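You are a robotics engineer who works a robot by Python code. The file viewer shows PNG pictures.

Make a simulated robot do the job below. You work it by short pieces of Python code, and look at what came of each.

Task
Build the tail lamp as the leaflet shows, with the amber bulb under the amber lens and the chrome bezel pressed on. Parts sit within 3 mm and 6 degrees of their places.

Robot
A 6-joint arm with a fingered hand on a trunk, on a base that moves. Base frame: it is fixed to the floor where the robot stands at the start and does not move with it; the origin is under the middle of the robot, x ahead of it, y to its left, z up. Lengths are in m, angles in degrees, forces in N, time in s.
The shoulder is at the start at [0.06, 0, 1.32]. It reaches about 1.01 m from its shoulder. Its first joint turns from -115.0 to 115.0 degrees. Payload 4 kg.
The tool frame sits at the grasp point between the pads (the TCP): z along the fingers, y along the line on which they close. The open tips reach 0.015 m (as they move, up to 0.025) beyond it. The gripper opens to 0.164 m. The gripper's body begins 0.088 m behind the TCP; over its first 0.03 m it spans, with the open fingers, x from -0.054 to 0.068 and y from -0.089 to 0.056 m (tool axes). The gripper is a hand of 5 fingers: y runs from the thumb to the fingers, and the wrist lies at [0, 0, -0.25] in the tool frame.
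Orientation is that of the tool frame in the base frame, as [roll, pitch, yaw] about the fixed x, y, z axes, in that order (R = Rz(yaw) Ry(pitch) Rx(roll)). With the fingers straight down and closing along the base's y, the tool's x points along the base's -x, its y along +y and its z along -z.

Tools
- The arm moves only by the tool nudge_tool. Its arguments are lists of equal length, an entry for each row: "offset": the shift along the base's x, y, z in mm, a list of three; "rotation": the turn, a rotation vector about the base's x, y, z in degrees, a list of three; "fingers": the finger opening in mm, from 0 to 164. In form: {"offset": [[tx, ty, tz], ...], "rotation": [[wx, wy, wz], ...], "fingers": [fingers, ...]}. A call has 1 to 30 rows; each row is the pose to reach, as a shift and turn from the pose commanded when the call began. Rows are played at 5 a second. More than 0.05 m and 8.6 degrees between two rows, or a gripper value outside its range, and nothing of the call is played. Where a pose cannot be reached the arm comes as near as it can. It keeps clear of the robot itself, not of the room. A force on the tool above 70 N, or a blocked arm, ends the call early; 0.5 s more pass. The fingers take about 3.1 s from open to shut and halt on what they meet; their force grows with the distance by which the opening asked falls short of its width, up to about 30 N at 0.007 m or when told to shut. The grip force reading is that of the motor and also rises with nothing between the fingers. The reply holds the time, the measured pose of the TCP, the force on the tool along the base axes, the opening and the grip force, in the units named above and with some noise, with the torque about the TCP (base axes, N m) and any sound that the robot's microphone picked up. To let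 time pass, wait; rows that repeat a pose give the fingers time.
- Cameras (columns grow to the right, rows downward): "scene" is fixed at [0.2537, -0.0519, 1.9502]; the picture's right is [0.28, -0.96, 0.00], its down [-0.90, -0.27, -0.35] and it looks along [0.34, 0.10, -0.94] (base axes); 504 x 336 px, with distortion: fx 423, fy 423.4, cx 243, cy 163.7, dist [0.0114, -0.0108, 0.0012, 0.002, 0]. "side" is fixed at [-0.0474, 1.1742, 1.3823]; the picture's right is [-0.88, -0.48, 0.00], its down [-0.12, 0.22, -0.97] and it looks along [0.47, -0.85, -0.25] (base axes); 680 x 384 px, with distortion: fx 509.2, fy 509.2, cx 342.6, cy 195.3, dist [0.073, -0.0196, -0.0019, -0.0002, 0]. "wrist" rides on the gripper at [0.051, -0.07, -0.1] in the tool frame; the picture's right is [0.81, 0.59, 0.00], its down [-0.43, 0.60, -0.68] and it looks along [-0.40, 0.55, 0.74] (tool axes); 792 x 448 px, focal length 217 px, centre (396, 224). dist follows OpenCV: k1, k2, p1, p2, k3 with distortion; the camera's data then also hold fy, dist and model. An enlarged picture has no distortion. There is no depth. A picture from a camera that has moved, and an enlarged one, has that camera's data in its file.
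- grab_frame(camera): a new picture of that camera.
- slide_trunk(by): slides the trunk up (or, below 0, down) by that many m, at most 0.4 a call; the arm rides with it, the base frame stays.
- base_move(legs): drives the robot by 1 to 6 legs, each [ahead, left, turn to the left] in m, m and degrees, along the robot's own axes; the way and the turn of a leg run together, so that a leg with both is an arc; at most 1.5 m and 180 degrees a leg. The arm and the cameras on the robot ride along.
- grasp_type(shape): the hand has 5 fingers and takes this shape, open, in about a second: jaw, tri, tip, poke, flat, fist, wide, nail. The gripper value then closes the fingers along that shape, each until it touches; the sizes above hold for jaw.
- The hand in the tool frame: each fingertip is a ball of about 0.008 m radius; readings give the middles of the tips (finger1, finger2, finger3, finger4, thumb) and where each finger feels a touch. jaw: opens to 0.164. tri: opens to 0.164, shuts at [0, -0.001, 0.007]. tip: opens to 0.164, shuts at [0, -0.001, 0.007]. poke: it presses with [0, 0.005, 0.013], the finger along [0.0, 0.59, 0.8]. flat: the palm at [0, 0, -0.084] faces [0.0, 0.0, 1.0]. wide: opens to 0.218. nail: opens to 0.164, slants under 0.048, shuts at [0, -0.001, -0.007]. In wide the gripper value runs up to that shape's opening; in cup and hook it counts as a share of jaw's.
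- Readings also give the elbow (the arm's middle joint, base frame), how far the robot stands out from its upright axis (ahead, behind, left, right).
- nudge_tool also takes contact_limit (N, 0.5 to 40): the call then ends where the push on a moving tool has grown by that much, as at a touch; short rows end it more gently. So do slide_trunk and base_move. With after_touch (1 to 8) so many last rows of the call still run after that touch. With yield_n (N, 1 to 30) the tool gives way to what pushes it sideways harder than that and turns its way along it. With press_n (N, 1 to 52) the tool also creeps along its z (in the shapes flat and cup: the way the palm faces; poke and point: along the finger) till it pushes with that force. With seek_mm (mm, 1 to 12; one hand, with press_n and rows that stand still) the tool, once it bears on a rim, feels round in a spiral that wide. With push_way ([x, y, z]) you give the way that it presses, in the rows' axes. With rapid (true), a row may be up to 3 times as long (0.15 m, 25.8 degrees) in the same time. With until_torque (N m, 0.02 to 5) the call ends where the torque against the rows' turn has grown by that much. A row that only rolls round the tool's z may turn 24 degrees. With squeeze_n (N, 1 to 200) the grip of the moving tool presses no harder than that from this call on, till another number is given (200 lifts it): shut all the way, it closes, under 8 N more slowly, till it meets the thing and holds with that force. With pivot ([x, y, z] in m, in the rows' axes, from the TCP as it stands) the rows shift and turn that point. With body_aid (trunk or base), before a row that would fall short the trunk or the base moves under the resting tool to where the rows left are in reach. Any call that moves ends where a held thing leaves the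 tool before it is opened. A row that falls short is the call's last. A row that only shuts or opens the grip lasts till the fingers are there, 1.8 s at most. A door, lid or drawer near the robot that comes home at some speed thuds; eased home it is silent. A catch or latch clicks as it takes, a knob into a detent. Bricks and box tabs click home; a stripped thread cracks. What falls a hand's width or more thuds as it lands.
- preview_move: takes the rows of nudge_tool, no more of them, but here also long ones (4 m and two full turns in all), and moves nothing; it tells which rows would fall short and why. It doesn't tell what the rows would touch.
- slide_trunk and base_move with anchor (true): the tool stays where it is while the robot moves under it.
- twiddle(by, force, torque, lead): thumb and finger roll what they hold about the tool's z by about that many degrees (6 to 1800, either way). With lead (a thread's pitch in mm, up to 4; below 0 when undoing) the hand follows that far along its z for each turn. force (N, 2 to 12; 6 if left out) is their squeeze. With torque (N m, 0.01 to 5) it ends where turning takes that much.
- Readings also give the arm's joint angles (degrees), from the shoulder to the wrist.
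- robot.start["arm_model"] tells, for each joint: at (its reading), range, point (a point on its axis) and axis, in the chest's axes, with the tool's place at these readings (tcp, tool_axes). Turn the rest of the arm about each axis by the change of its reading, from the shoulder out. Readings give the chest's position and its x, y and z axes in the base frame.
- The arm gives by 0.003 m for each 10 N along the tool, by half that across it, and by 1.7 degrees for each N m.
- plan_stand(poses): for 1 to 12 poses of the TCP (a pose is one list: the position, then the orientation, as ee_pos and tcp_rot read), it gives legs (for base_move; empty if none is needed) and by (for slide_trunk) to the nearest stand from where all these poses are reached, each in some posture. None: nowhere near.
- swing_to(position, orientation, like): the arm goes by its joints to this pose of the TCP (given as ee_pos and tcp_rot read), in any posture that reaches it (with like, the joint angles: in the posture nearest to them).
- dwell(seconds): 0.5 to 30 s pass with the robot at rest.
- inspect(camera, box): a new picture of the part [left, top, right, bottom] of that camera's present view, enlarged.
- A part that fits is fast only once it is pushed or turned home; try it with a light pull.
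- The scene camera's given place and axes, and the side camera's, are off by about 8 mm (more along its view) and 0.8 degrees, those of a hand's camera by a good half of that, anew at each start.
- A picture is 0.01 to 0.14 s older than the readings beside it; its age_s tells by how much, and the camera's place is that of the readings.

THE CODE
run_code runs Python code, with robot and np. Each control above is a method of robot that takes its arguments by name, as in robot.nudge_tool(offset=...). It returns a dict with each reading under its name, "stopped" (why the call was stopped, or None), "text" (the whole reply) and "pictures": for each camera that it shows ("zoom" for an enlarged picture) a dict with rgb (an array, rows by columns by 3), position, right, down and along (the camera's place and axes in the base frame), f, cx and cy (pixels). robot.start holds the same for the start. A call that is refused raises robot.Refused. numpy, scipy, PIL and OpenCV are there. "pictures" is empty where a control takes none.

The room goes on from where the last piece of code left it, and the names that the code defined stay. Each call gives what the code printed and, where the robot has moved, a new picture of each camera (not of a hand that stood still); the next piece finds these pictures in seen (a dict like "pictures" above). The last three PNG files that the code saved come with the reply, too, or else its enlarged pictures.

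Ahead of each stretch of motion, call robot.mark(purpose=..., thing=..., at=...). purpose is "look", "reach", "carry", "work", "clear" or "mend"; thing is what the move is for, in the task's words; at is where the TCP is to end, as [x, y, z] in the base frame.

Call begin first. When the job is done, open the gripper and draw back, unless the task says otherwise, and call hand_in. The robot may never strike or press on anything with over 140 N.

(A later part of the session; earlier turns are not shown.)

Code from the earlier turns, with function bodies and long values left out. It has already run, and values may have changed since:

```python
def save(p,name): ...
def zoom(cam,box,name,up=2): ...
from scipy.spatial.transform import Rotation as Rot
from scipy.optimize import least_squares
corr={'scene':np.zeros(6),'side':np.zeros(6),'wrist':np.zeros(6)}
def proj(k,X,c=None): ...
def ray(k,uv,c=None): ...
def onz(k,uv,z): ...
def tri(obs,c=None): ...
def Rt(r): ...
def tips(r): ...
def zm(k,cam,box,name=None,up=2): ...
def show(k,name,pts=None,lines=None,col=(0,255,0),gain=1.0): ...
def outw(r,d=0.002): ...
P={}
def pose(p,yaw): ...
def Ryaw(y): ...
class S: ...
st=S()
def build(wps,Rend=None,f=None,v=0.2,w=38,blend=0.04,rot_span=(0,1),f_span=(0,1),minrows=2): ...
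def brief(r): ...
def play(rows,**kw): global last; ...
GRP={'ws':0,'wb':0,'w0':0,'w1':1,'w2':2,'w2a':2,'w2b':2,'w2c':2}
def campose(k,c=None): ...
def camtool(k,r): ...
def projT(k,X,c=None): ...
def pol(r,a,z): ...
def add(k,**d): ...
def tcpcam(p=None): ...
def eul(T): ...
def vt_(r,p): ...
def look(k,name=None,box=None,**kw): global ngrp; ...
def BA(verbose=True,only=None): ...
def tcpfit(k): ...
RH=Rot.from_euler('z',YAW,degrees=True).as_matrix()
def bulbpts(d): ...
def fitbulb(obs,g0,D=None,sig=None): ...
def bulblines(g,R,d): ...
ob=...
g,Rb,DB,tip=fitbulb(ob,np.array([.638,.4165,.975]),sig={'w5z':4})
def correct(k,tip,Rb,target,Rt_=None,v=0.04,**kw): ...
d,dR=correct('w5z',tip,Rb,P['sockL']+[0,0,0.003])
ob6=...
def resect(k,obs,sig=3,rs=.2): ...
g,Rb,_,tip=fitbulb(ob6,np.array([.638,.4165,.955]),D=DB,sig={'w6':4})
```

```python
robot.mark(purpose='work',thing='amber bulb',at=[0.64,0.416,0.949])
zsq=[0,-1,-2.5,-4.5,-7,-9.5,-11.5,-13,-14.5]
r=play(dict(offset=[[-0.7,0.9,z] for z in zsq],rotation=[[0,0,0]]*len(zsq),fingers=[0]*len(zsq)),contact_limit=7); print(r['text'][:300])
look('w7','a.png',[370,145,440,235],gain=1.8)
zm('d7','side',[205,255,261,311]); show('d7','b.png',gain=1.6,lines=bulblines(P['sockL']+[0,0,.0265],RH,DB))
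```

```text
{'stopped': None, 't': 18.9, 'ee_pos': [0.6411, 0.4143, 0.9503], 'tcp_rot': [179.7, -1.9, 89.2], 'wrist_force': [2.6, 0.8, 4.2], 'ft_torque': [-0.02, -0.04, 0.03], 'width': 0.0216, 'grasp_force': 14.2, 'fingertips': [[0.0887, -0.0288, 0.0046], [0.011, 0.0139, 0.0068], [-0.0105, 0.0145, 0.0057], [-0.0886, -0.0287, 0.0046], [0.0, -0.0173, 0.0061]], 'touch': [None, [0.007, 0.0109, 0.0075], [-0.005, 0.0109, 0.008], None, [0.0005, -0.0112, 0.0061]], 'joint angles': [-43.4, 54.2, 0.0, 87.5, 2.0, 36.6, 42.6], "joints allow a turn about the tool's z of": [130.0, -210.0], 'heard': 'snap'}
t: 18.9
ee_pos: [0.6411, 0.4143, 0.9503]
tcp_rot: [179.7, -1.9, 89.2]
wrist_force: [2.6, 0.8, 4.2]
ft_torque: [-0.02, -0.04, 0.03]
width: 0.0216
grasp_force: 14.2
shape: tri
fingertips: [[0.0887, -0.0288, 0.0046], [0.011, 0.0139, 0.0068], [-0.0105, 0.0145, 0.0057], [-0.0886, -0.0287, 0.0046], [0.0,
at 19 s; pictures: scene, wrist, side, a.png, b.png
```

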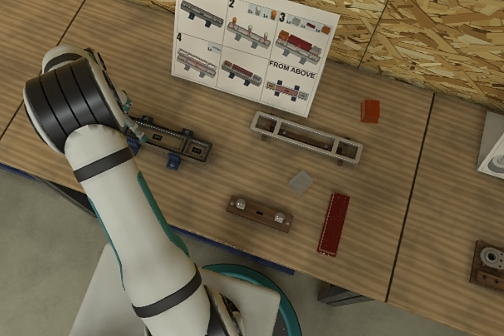

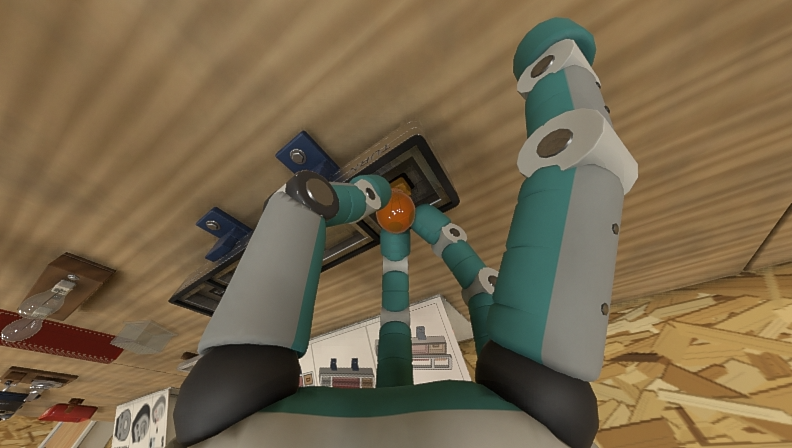

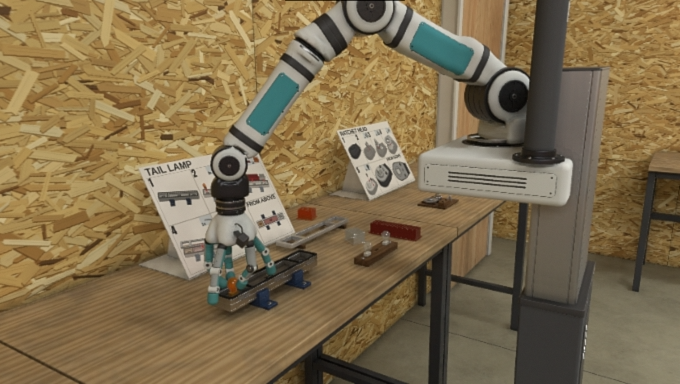

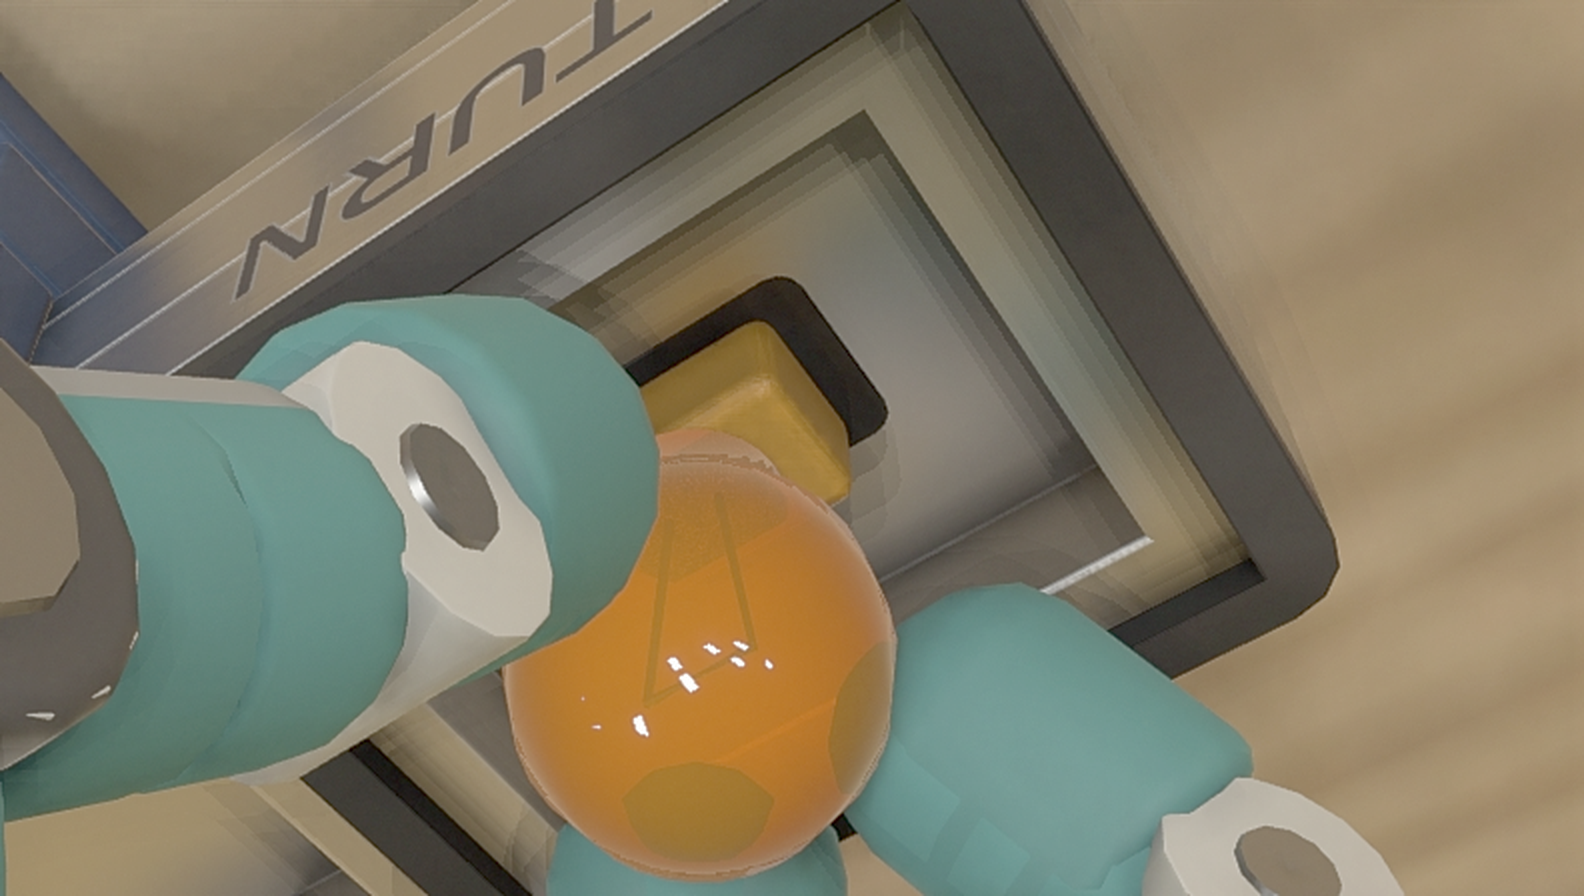

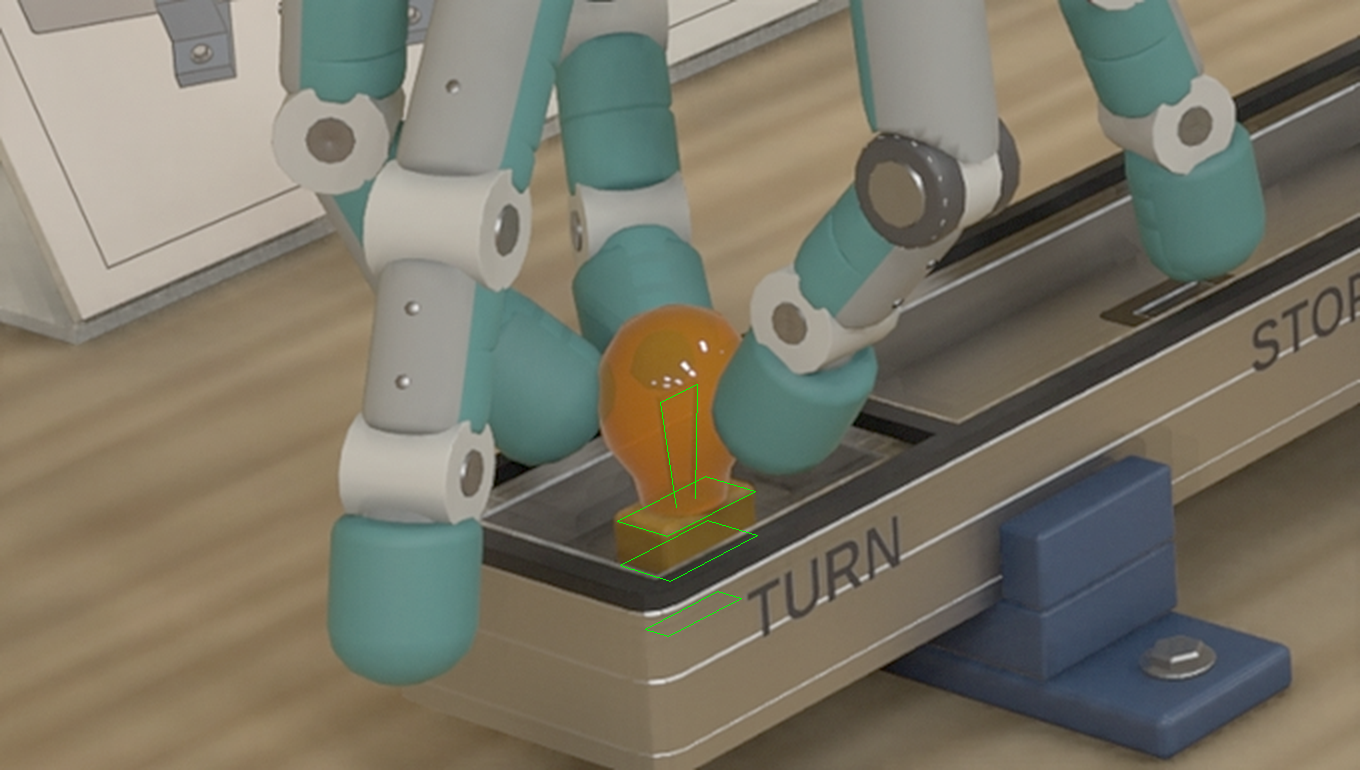

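```python
r=play(dict(offset=[[0.3,0,2.2],[0.5,0,4.3],[0.5,0,4.3],[0.5,0,4.3]],rotation=[[0,0,0]]*4,fingers=[0]*4))
zm('d8','side',[205,255,261,311]); show('d8','b.png',gain=1.6,lines=bulblines(P['sockL']+[0,0,.0265],RH,DB))
```

```text
{'stopped': None, 't': 19.8, 'ee_pos': [0.6408, 0.4151, 0.9506], 'tcp_rot': [180.0, -1.8, 89.2], 'wrist_force': [2.4, 1.2, -3.3], 'mean force': [2.59, 1.94, -2.19], 'ft_torque': [0.0, -0.01, 0.01], 'width': 0.0207, 'grasp_force': 14.4, 'fingertips': [[0.0887, -0.0288, 0.0046], [0.0109, 0.0147, 0.0076], [-0.0105, 0.0145, 0.0057], [-0.0886, -0.0287, 0.0046], [0.0, -0.0173, 0.0061]], 'touch': [None, [0.0073, 0.0105, 0.0075], [-0.0063, 0.011, 0.0067], None, [0.0004, -0.0115, 0.0071]], 'joint angles': [-43.3, 54.1, 0.0, 87.6, 2.1, 36.8, 42.5], "joints allow a turn about the tool's z of": [130.0, -210.0]}
at 20 s; pictures: scene, wrist, side, b.png
```

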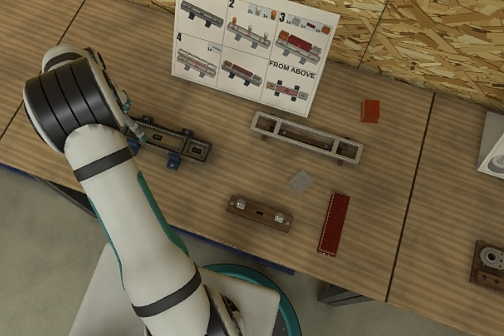

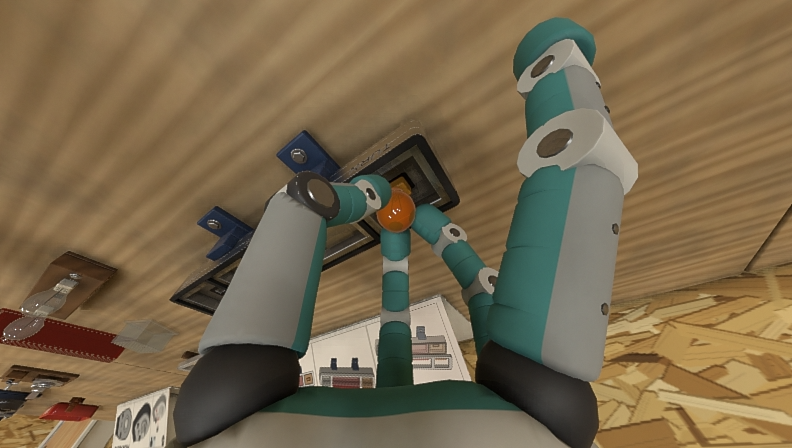

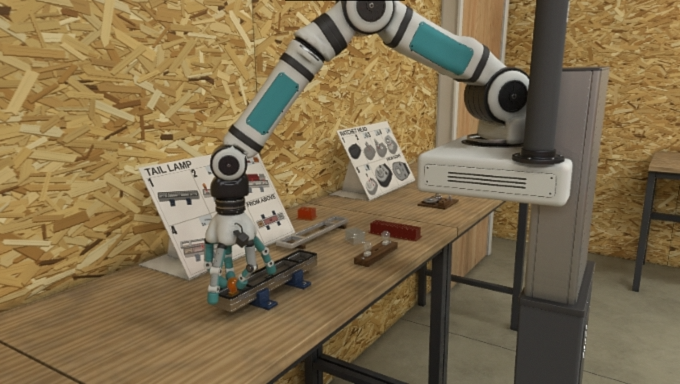

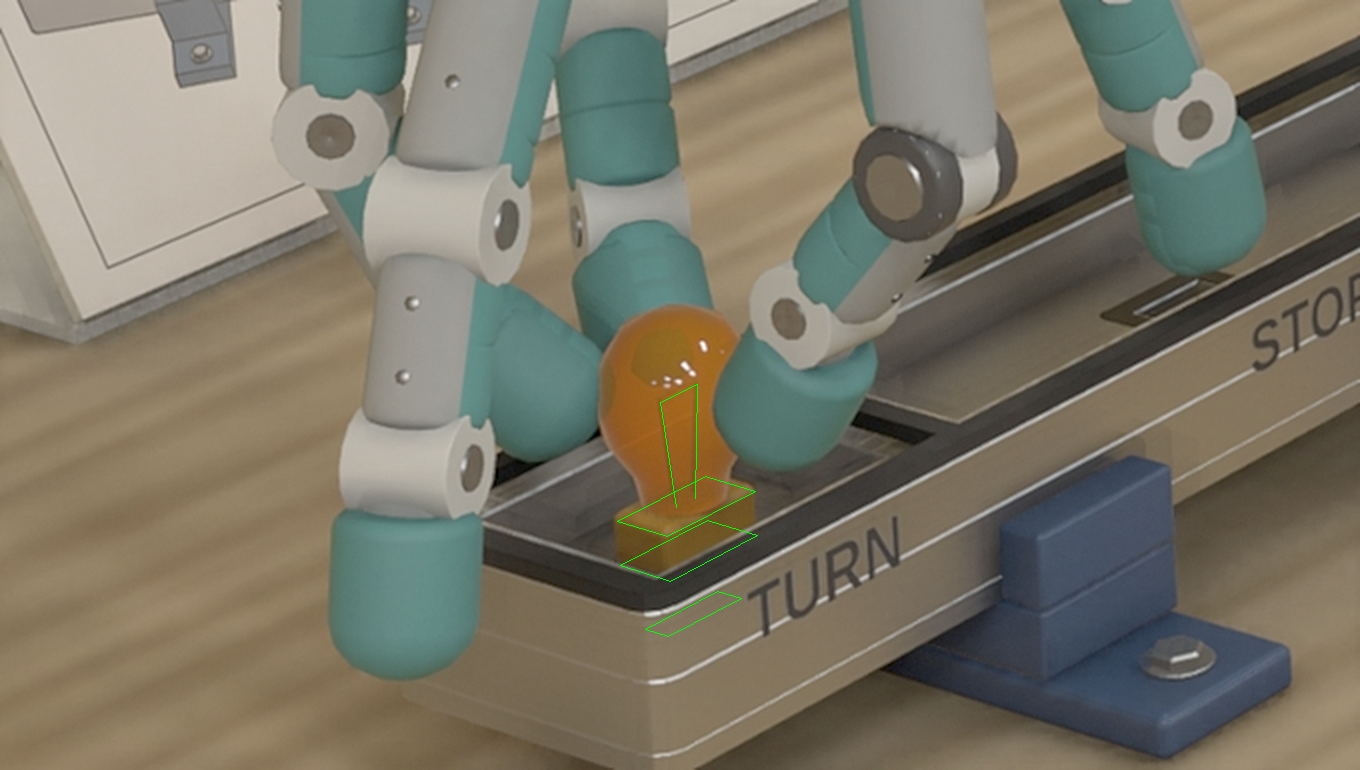

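```python
robot.mark(purpose='clear',thing='amber bulb',at=[0.64,0.416,0.99])
r=play(dict(offset=[[0,0,0]],rotation=[[0,0,0]],fingers=[40]))
g=P['bL']+[-0.0004,-0.0007,0.0065]
robot.mark(purpose='reach',thing='clear bulb',at=g.round(4).tolist())
p0=st.p.copy()
r=play(build([[p0[0],p0[1],1.005],[g[0],g[1],1.005],g],Ryaw(86.4),v=0.2,blend=[0.03,0.04],rot_span=(0.1,0.8)))
look('w9','a.png',[290,130,502,300],pts=[list(P['bL'])+[.012],list(P['bR'])+[.012]],gain=1.3)
zm('d9','side',[205,255,261,311]); show('d9','b.png',gain=1.6,lines=bulblines(P['sockL']+[0,0,.0265],RH,DB))
print(tcpcam()[0])
```

```text
{'stopped': None, 't': 21.7, 'ee_pos': [0.6412, 0.4148, 0.9503], 'tcp_rot': [180.0, -1.8, 89.2], 'wrist_force': [0.1, -0.4, -0.1], 'mean force': [0.44, 0.39, 0.44], 'ft_torque': [-0.01, 0.0, -0.04], 'width': 0.0416, 'grasp_force': 0.0, 'fingertips': [[0.1116, -0.0361, -0.0097], [0.0155, 0.0236, 0.0056], [-0.0162, 0.0223, 0.006], [-0.1117, -0.0363, -0.0099], [-0.0006, -0.0274, 0.0061]], 'joint angles': [-43.3, 54.3, 0.0, 87.3, 2.1, 37.0, 42.4], "joints allow a turn about the tool's z of": [130.0, -210.0]}
{'stopped': None, 't': 25.3, 'ee_pos': [0.5154, 0.0304, 0.9328], 'tcp_rot': [-179.9, 0.2, 86.1], 'wrist_force': [0.0, 0.7, 0.2], 'ft_torque': [-0.01, 0.02, 0.05], 'width': 0.0417, 'grasp_force': 0.1, 'fingertips': [[0.1133, -0.0372, -0.0108], [0.0155, 0.0236, 0.0056], [-0.0162, 0.0223, 0.006], [-0.1125, -0.0369, -0.0104], [-0.0006, -0.0274, 0.0061]], 'joint angles': [-5.7, 35.8, 0.0, 139.7, -1.4, 4.5, 10.9], "joints allow a turn about the tool's z of": [170.0, -190.0]}
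[0.5145 0.0302 0.933 ]
at 25 s; pictures: scene, wrist, side, a.png, b.png
```

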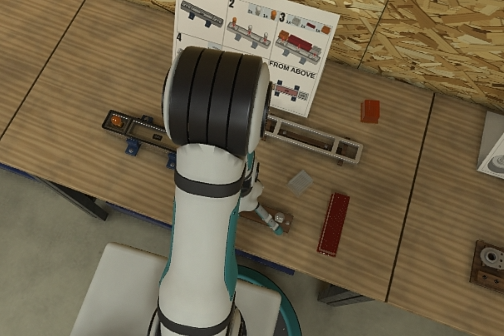

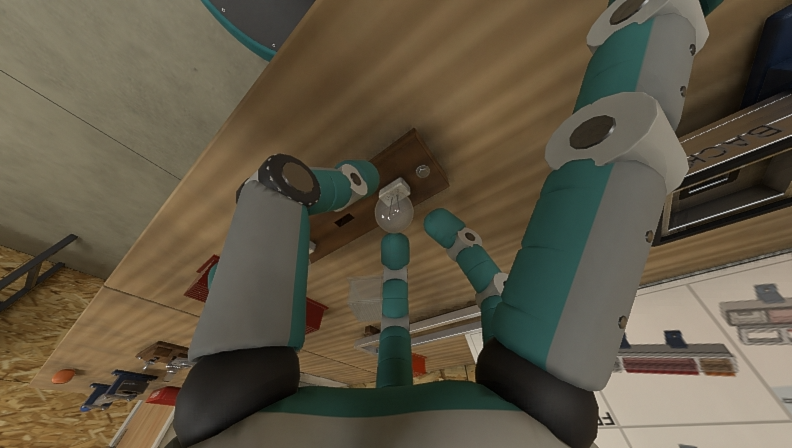

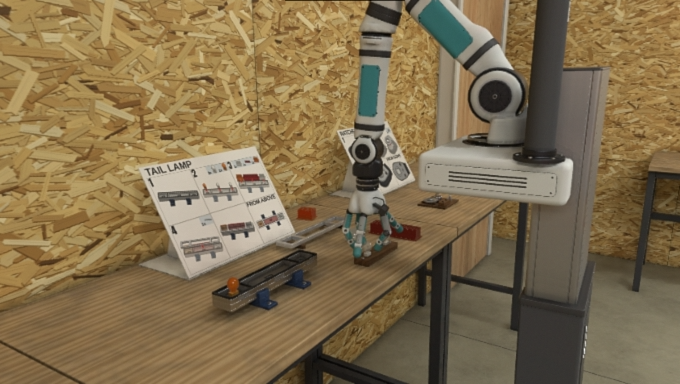

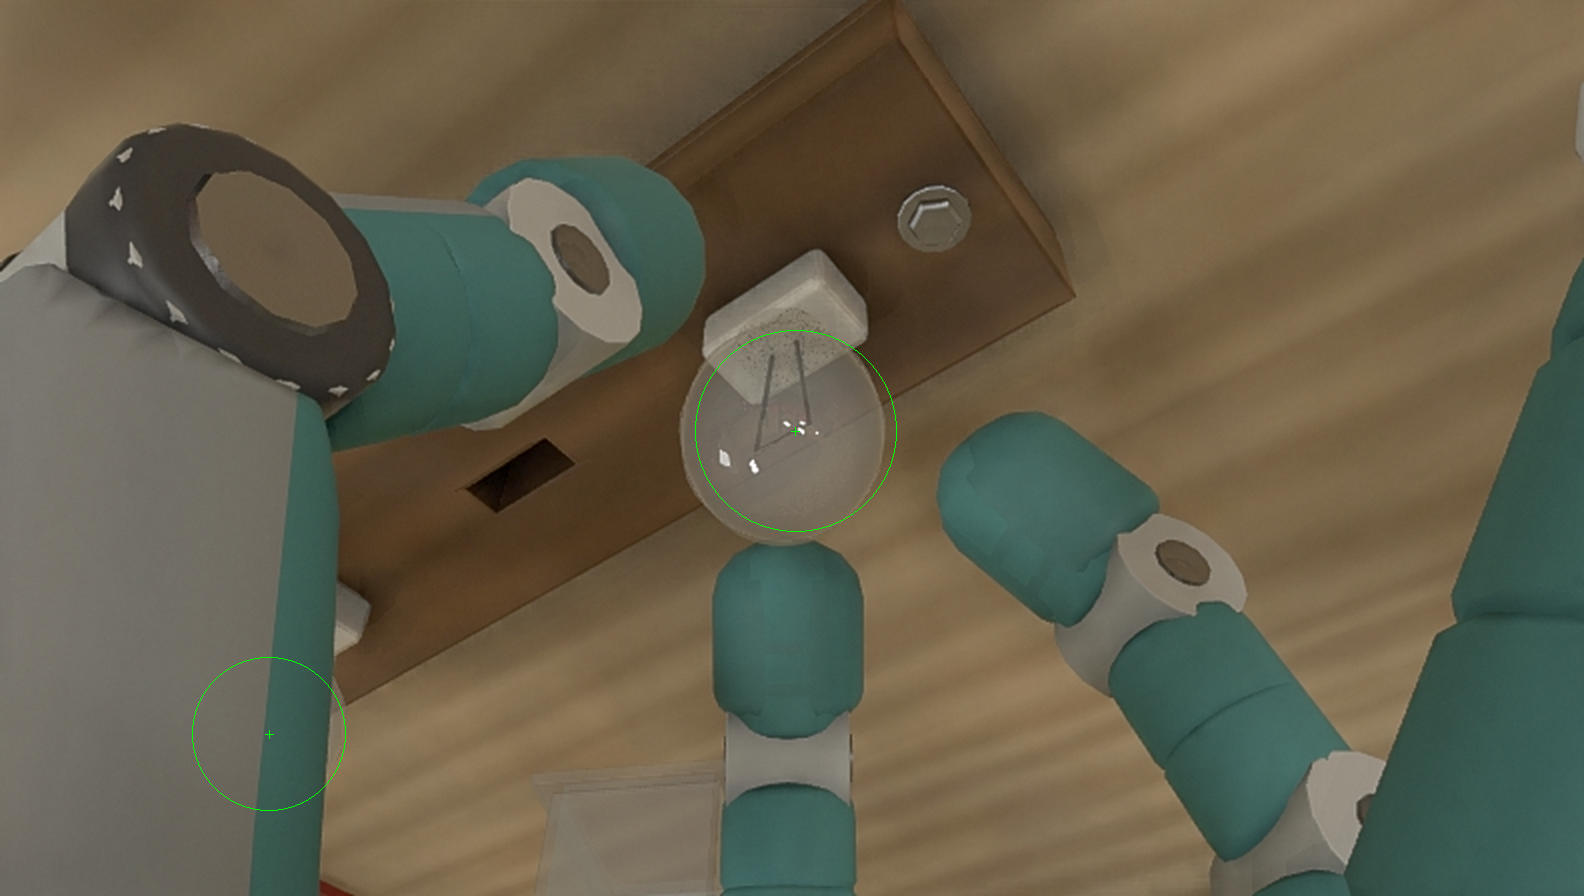

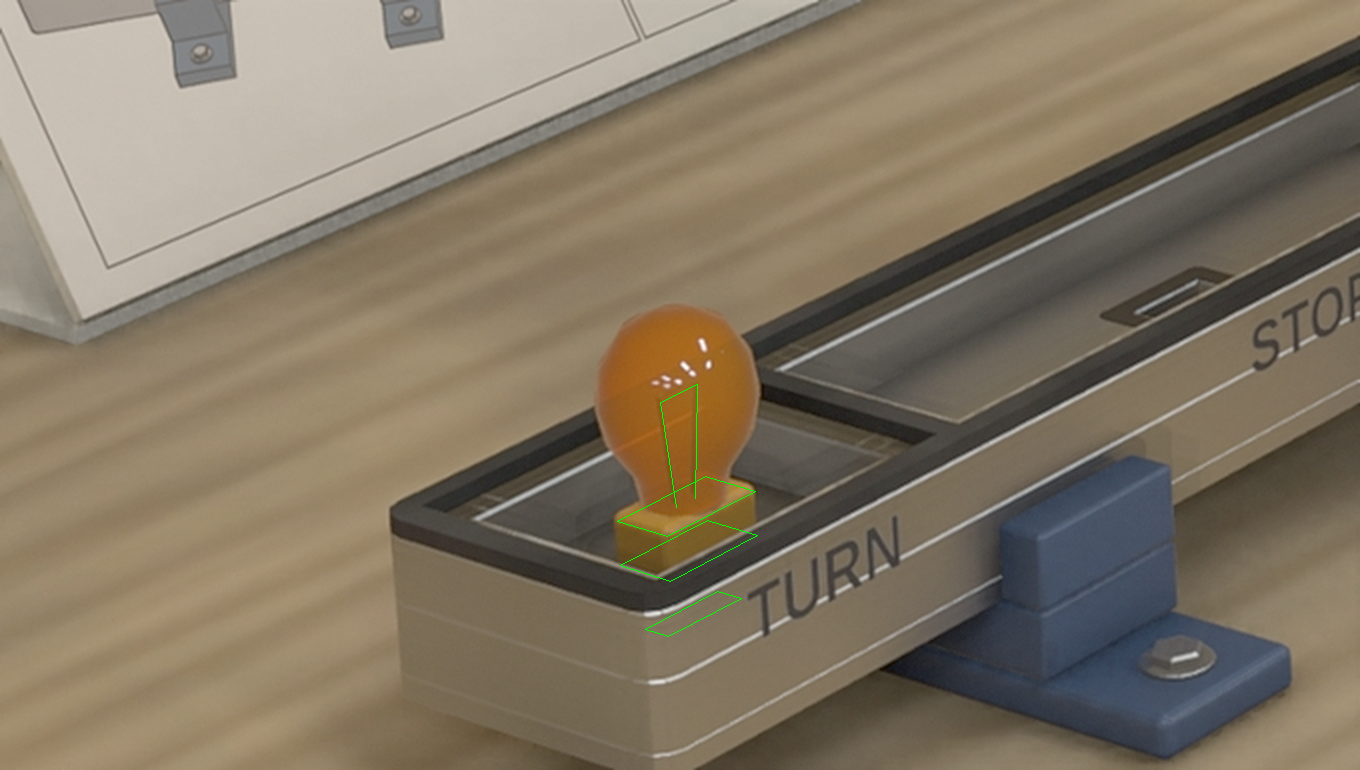

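```python
r=play(dict(offset=[[0.3,-0.4,0]]*3,rotation=[[0,0,0]]*3,fingers=[26,0,0]),squeeze_n=14)
look('w10','c.png',[290,130,502,300],gain=1.3)
P['sockMc']=(P['sockL']+P['sockR'])/2
def carry_bulb(s,h=0.007):
    robot.mark(purpose='carry',thing='clear bulb',at=[round(s[0],4),round(s[1],4),0.95])
    p0=st.p.copy(); e=s+[0.0008,-0.0018,0.0428+h]
    r=play(build([p0+[0,0,0.022]],v=0.05))
    if not r['stopped'] and r['width']>0.017:
        r=play(build([[p0[0],p0[1],1.012],[e[0],e[1],1.012],e],v=0.18,blend=[0.04,0.03]))
    return r
if 0.018<r['width']<0.025:
    r=carry_bulb(P['sockMc'])
    look('w11','a.png',[345,140,450,240],gain=1.8)
    zm('d11','side',[232,243,300,299]); show('d11','b.png',gain=1.6)
```

```text
{'stopped': None, 't': 27.8, 'ee_pos': [0.5159, 0.0305, 0.933], 'tcp_rot': [-180.0, 0.2, 86.1], 'wrist_force': [-0.4, 0.0, 0.6], 'mean force': [0.12, -0.32, -0.16], 'ft_torque': [-0.04, 0.01, -0.03], 'width': 0.0254, 'grasp_force': 11.8, 'fingertips': [[0.0997, -0.0326, 0.0], [0.0104, 0.0139, 0.0041], [-0.0113, 0.015, 0.0048], [-0.0997, -0.0331, 0.0], [-0.0014, -0.017, 0.0053]], 'touch': [None, [0.0054, 0.0102, 0.0055], [-0.0068, 0.0107, 0.006], None, [-0.0008, -0.0108, 0.0059]], 'joint angles': [-5.7, 35.8, 0.0, 139.7, -1.5, 4.6, 11.0], "joints allow a turn about the tool's z of": [170.0, -190.0]}
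at 28 s; pictures: scene, wrist, side, c.png
```

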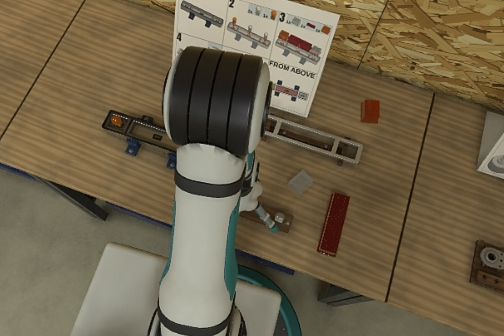

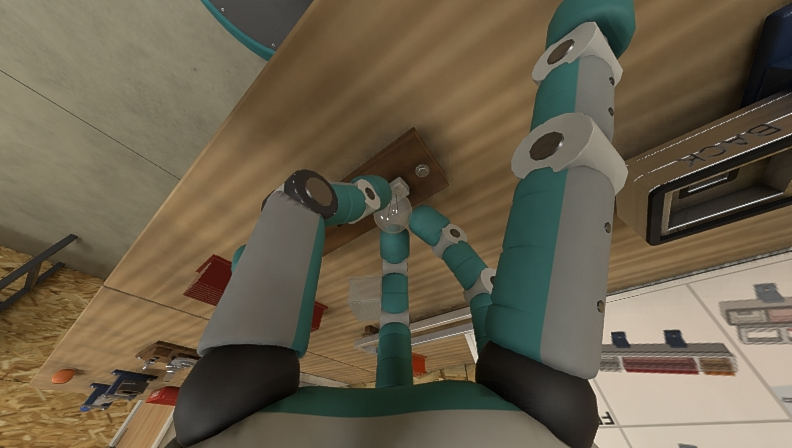

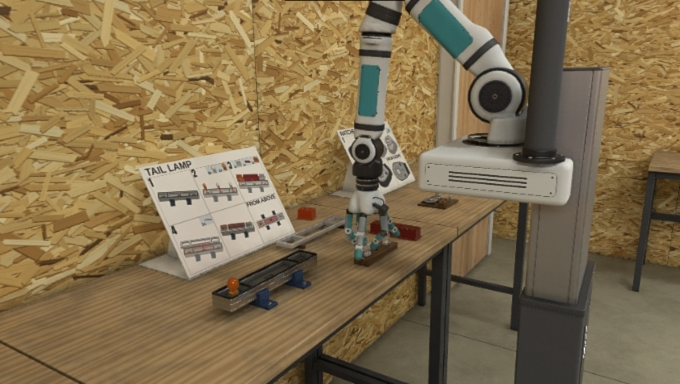

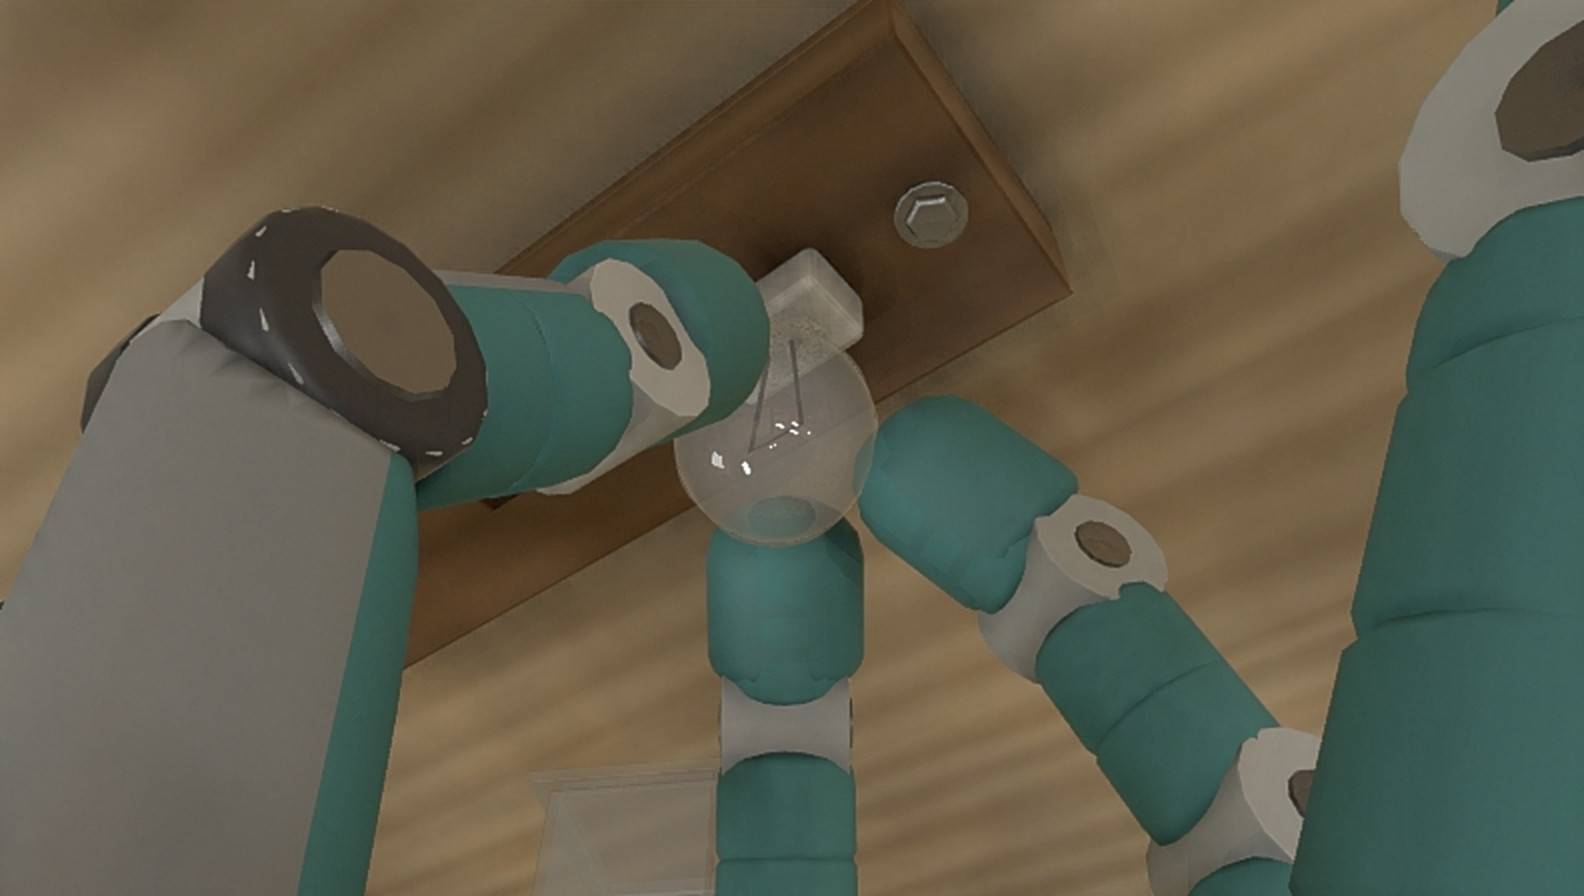

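```python
r=carry_bulb(P['sockMc'])
look('w11','a.png',[345,140,450,240],gain=1.8)
zm('d11','side',[232,243,300,299]); show('d11','b.png',gain=1.6)
look('w11f','c.png',gain=1.5,pts=list(P.values()))
```

```text
{'stopped': None, 't': 28.9, 'ee_pos': [0.5157, 0.0298, 0.9548], 'tcp_rot': [-180.0, 0.2, 86.1], 'wrist_force': [0.1, 0.1, 0.0], 'ft_torque': [0.02, 0.01, -0.03], 'width': 0.0244, 'grasp_force': 14.3, 'fingertips': [[0.0934, -0.0297, 0.0037], [0.0104, 0.0135, 0.0049], [-0.0113, 0.015, 0.0048], [-0.0937, -0.0295, 0.0026], [0.0007, -0.0167, 0.0053]], 'touch': [None, [0.0058, 0.0102, 0.0057], [-0.0074, 0.011, 0.0067], None, [-0.002, -0.0106, 0.0061]], 'joint angles': [-5.7, 31.3, 0.0, 141.2, -0.9, 7.4, 10.3], "joints allow a turn about the tool's z of": [160.0, -180.0]}
{'stopped': None, 't': 31.8, 'ee_pos': [0.6323, 0.3007, 0.9665], 'tcp_rot': [-179.8, 0.2, 86.1], 'wrist_force': [0.3, 0.0, 0.2], 'ft_torque': [0.01, -0.01, 0.01], 'width': 0.0244, 'grasp_force': 14.0, 'fingertips': [[0.0912, -0.0302, 0.0036], [0.0104, 0.0135, 0.0049], [-0.0113, 0.015, 0.0048], [-0.0904, -0.0296, 0.0044], [0.0007, -0.0167, 0.0053]], 'touch': [None, [0.0056, 0.0096, 0.0064], [-0.007, 0.0104, 0.0054], None, [-0.0008, -0.0109, 0.0061]], 'joint angles': [-35.4, 44.8, 0.0, 104.1, -0.2, 31.2, 39.3], "joints allow a turn about the tool's z of": [130.0, -210.0]}
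at 32 s; pictures: scene, wrist, side, a.png, b.png, c.png
```

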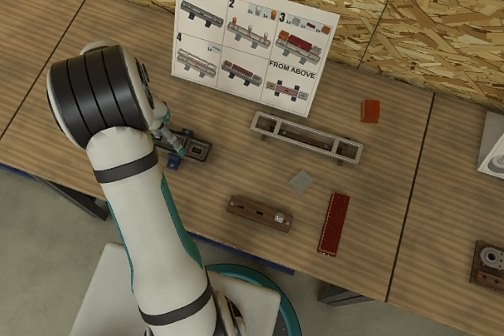

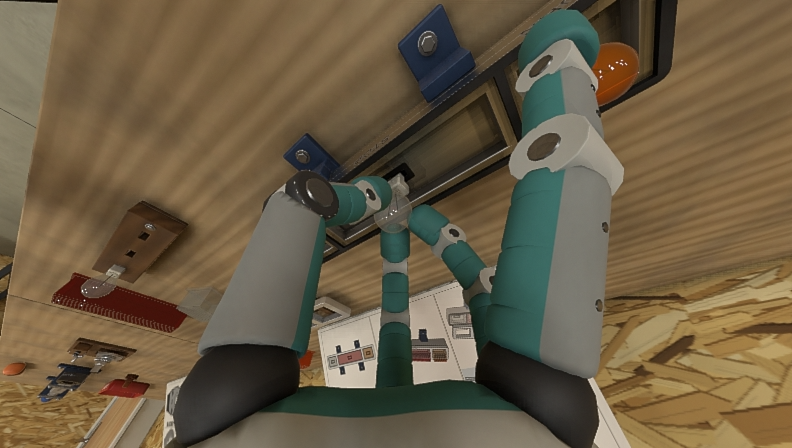

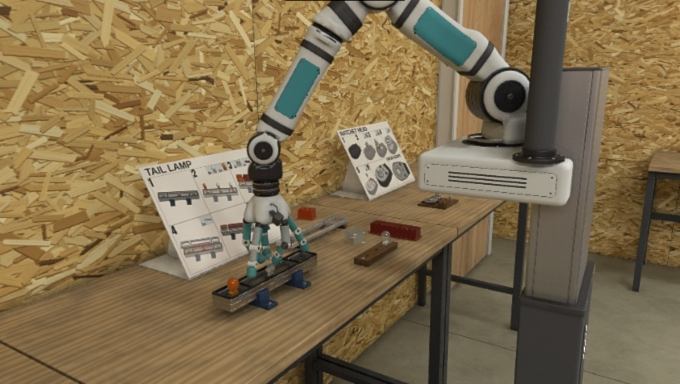

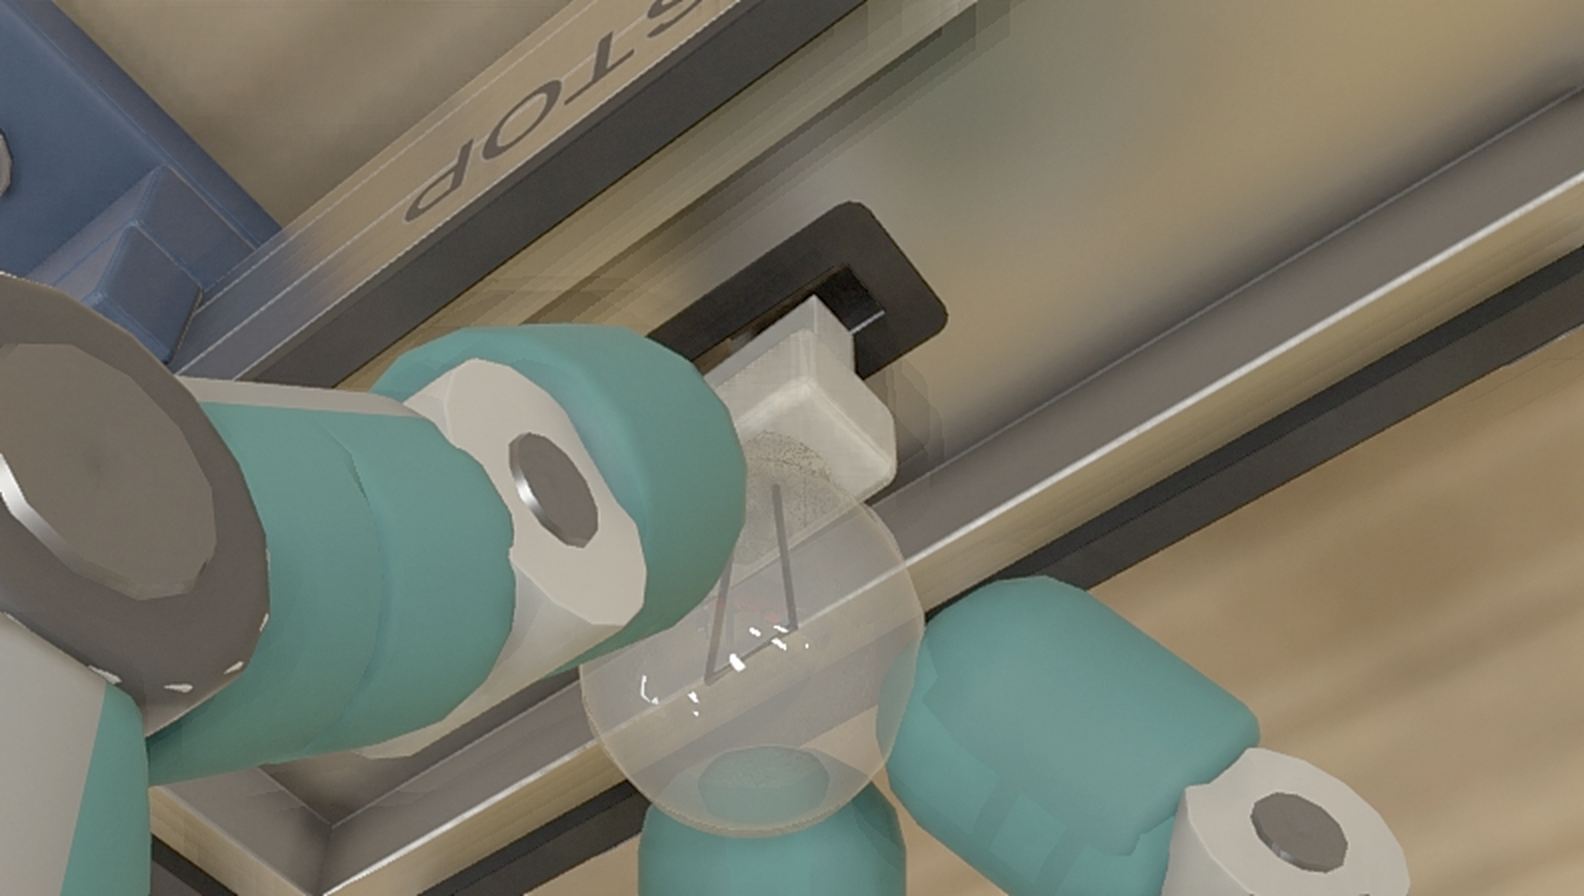

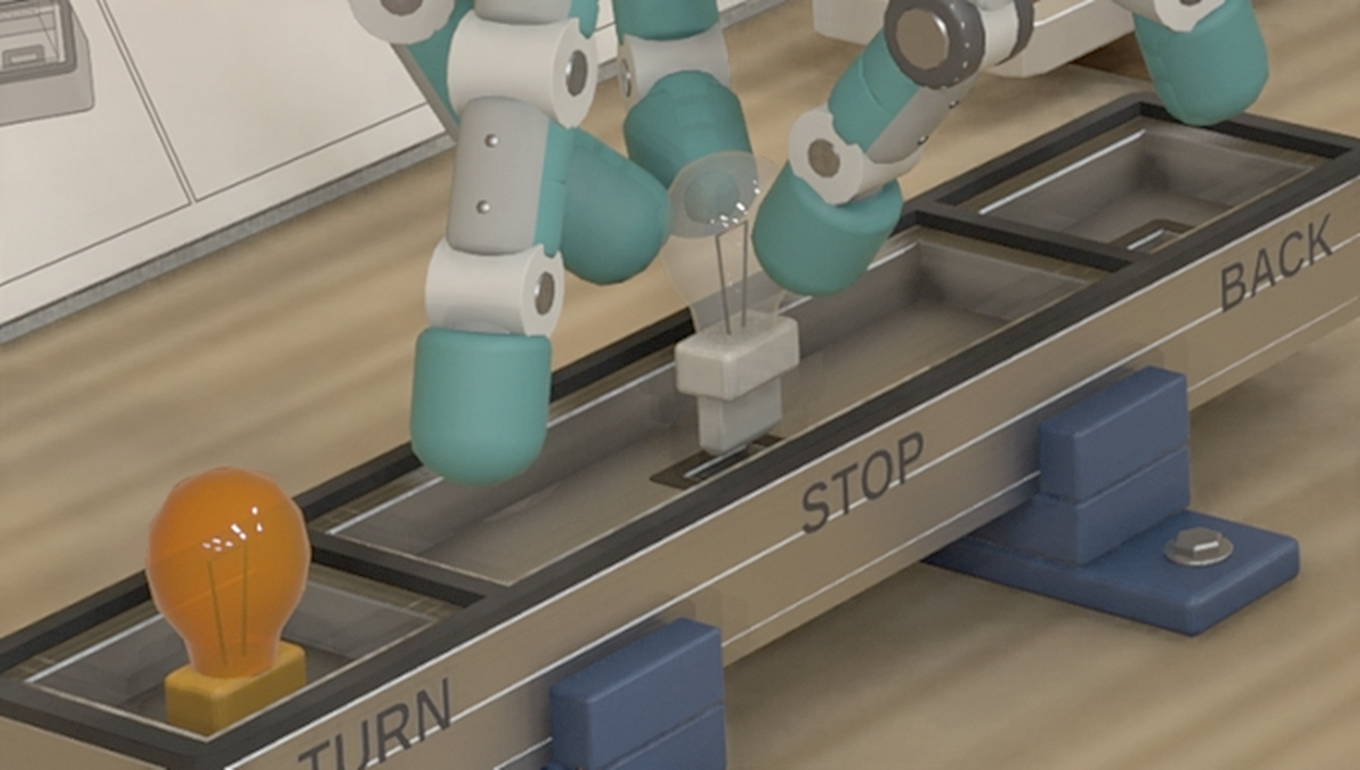

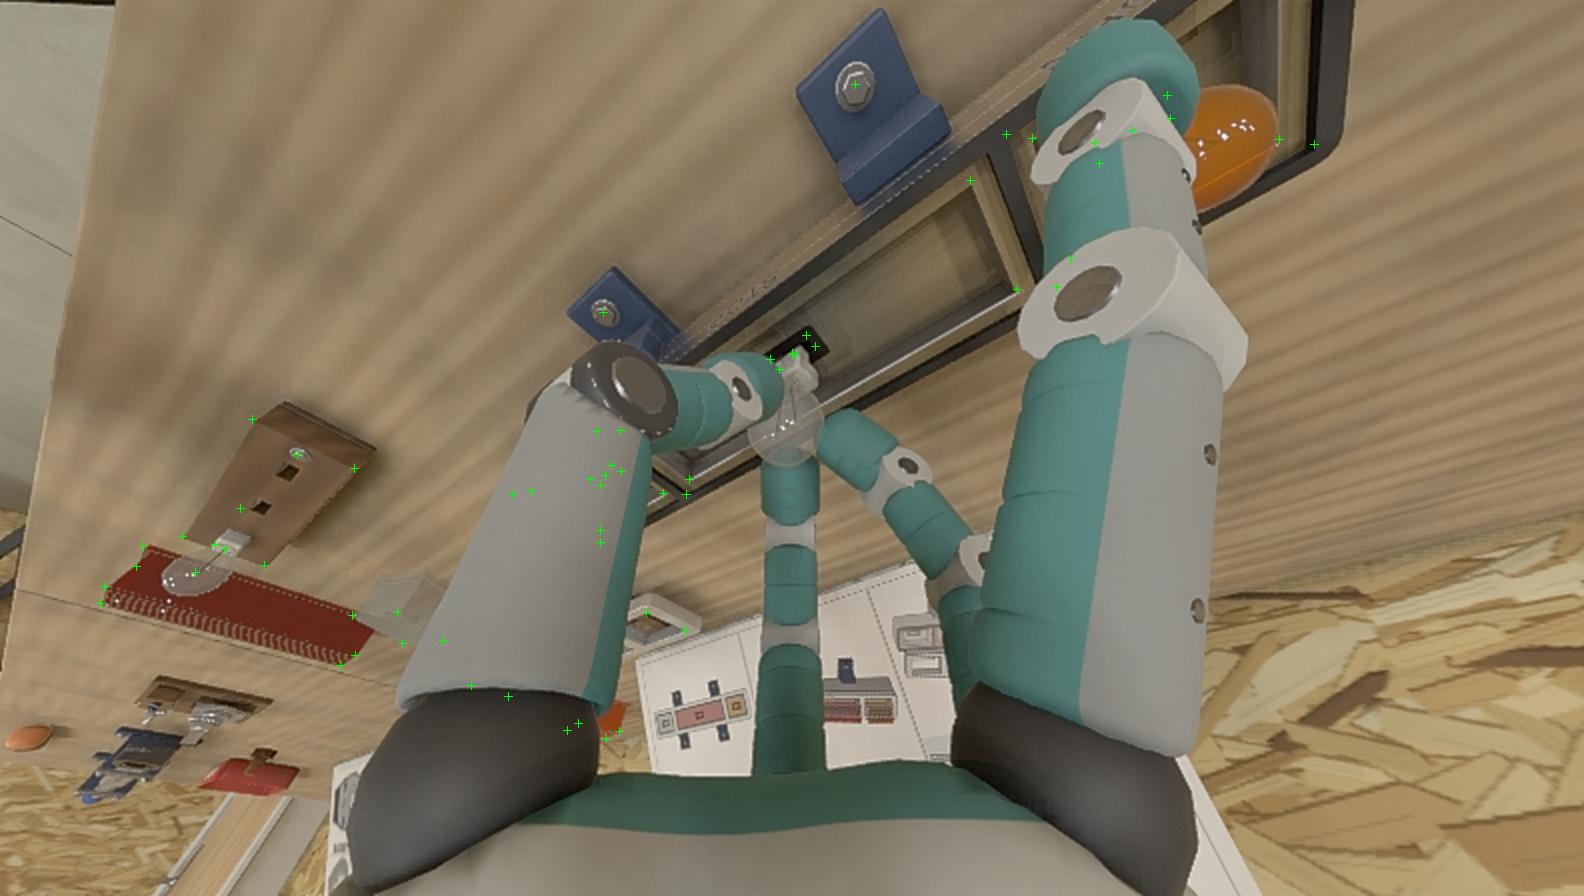

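```python
resect('w11',{'w11':dict(slMLN=(846,265),slMLF=(886,313),p2FR=(322,896)),'w11f':dict(boltL=(854,88),boltR=(604,313),p2NL=(970,183),p2FL=(1018,290),g2FR=(686,496),rackL=(298,454),redFR=(341,665))})
ob={'w11':dict(ftR=(708,682),ftL=(797,628),fbL=(776,485),wLN=(814,295),wLF=(852,337),ctLN=(805,383),ctLF=(894,474),g=(752,658)),
    'd11':dict(ftL=(717,235),ftR=(746,222),fbL=(729,333),fbR=(744,326),wLF=(700,448),wLN=(722,455),wRN=(781,421),ctLF=(677,346),ctLN=(723,362),ctRN=(797,322),cbLF=(679,388),cbLN=(725,401),cbRN=(800,362))}
g,Rb,_,tip=fitbulb(ob,np.array([.632,.30,.96]),D=DB,sig={'w11':4}); print((tip-P['sockMc'])*1000)
show('w11','a.png',lines=bulblines(g,Rb,DB),pts=list(P.values()),gain=1.6)
show('d11','b.png',lines=bulblines(g,Rb,DB),pts=list(P.values()),gain=1.6)
```

```text
resect [-0.2 -0.9 -0.5] [-0.02  0.01 -0.12] [-1. -5. -0. -2.  0.  4.  2.  1.  1.  2.  0.  2. -0.  3.  1.  0.  1.  1.  0.  0.]
tcp [0.6312 0.3017 0.9656] [-179.8545    0.2709   86.3098]
globe [0.6315 0.2998 0.9577] rot [0.3711 0.5601 2.0413] dims [ 15.7535   4.9702 -36.7747  18.9896  10.6072 -26.2071 -18.775    4.0243   2.0058 -18.2351] rms 0.5177833577407137
tip [0.6311 0.3001 0.9209]
[-1.3577 -1.496   4.5688]
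at 32 s; pictures: a.png, b.png
```

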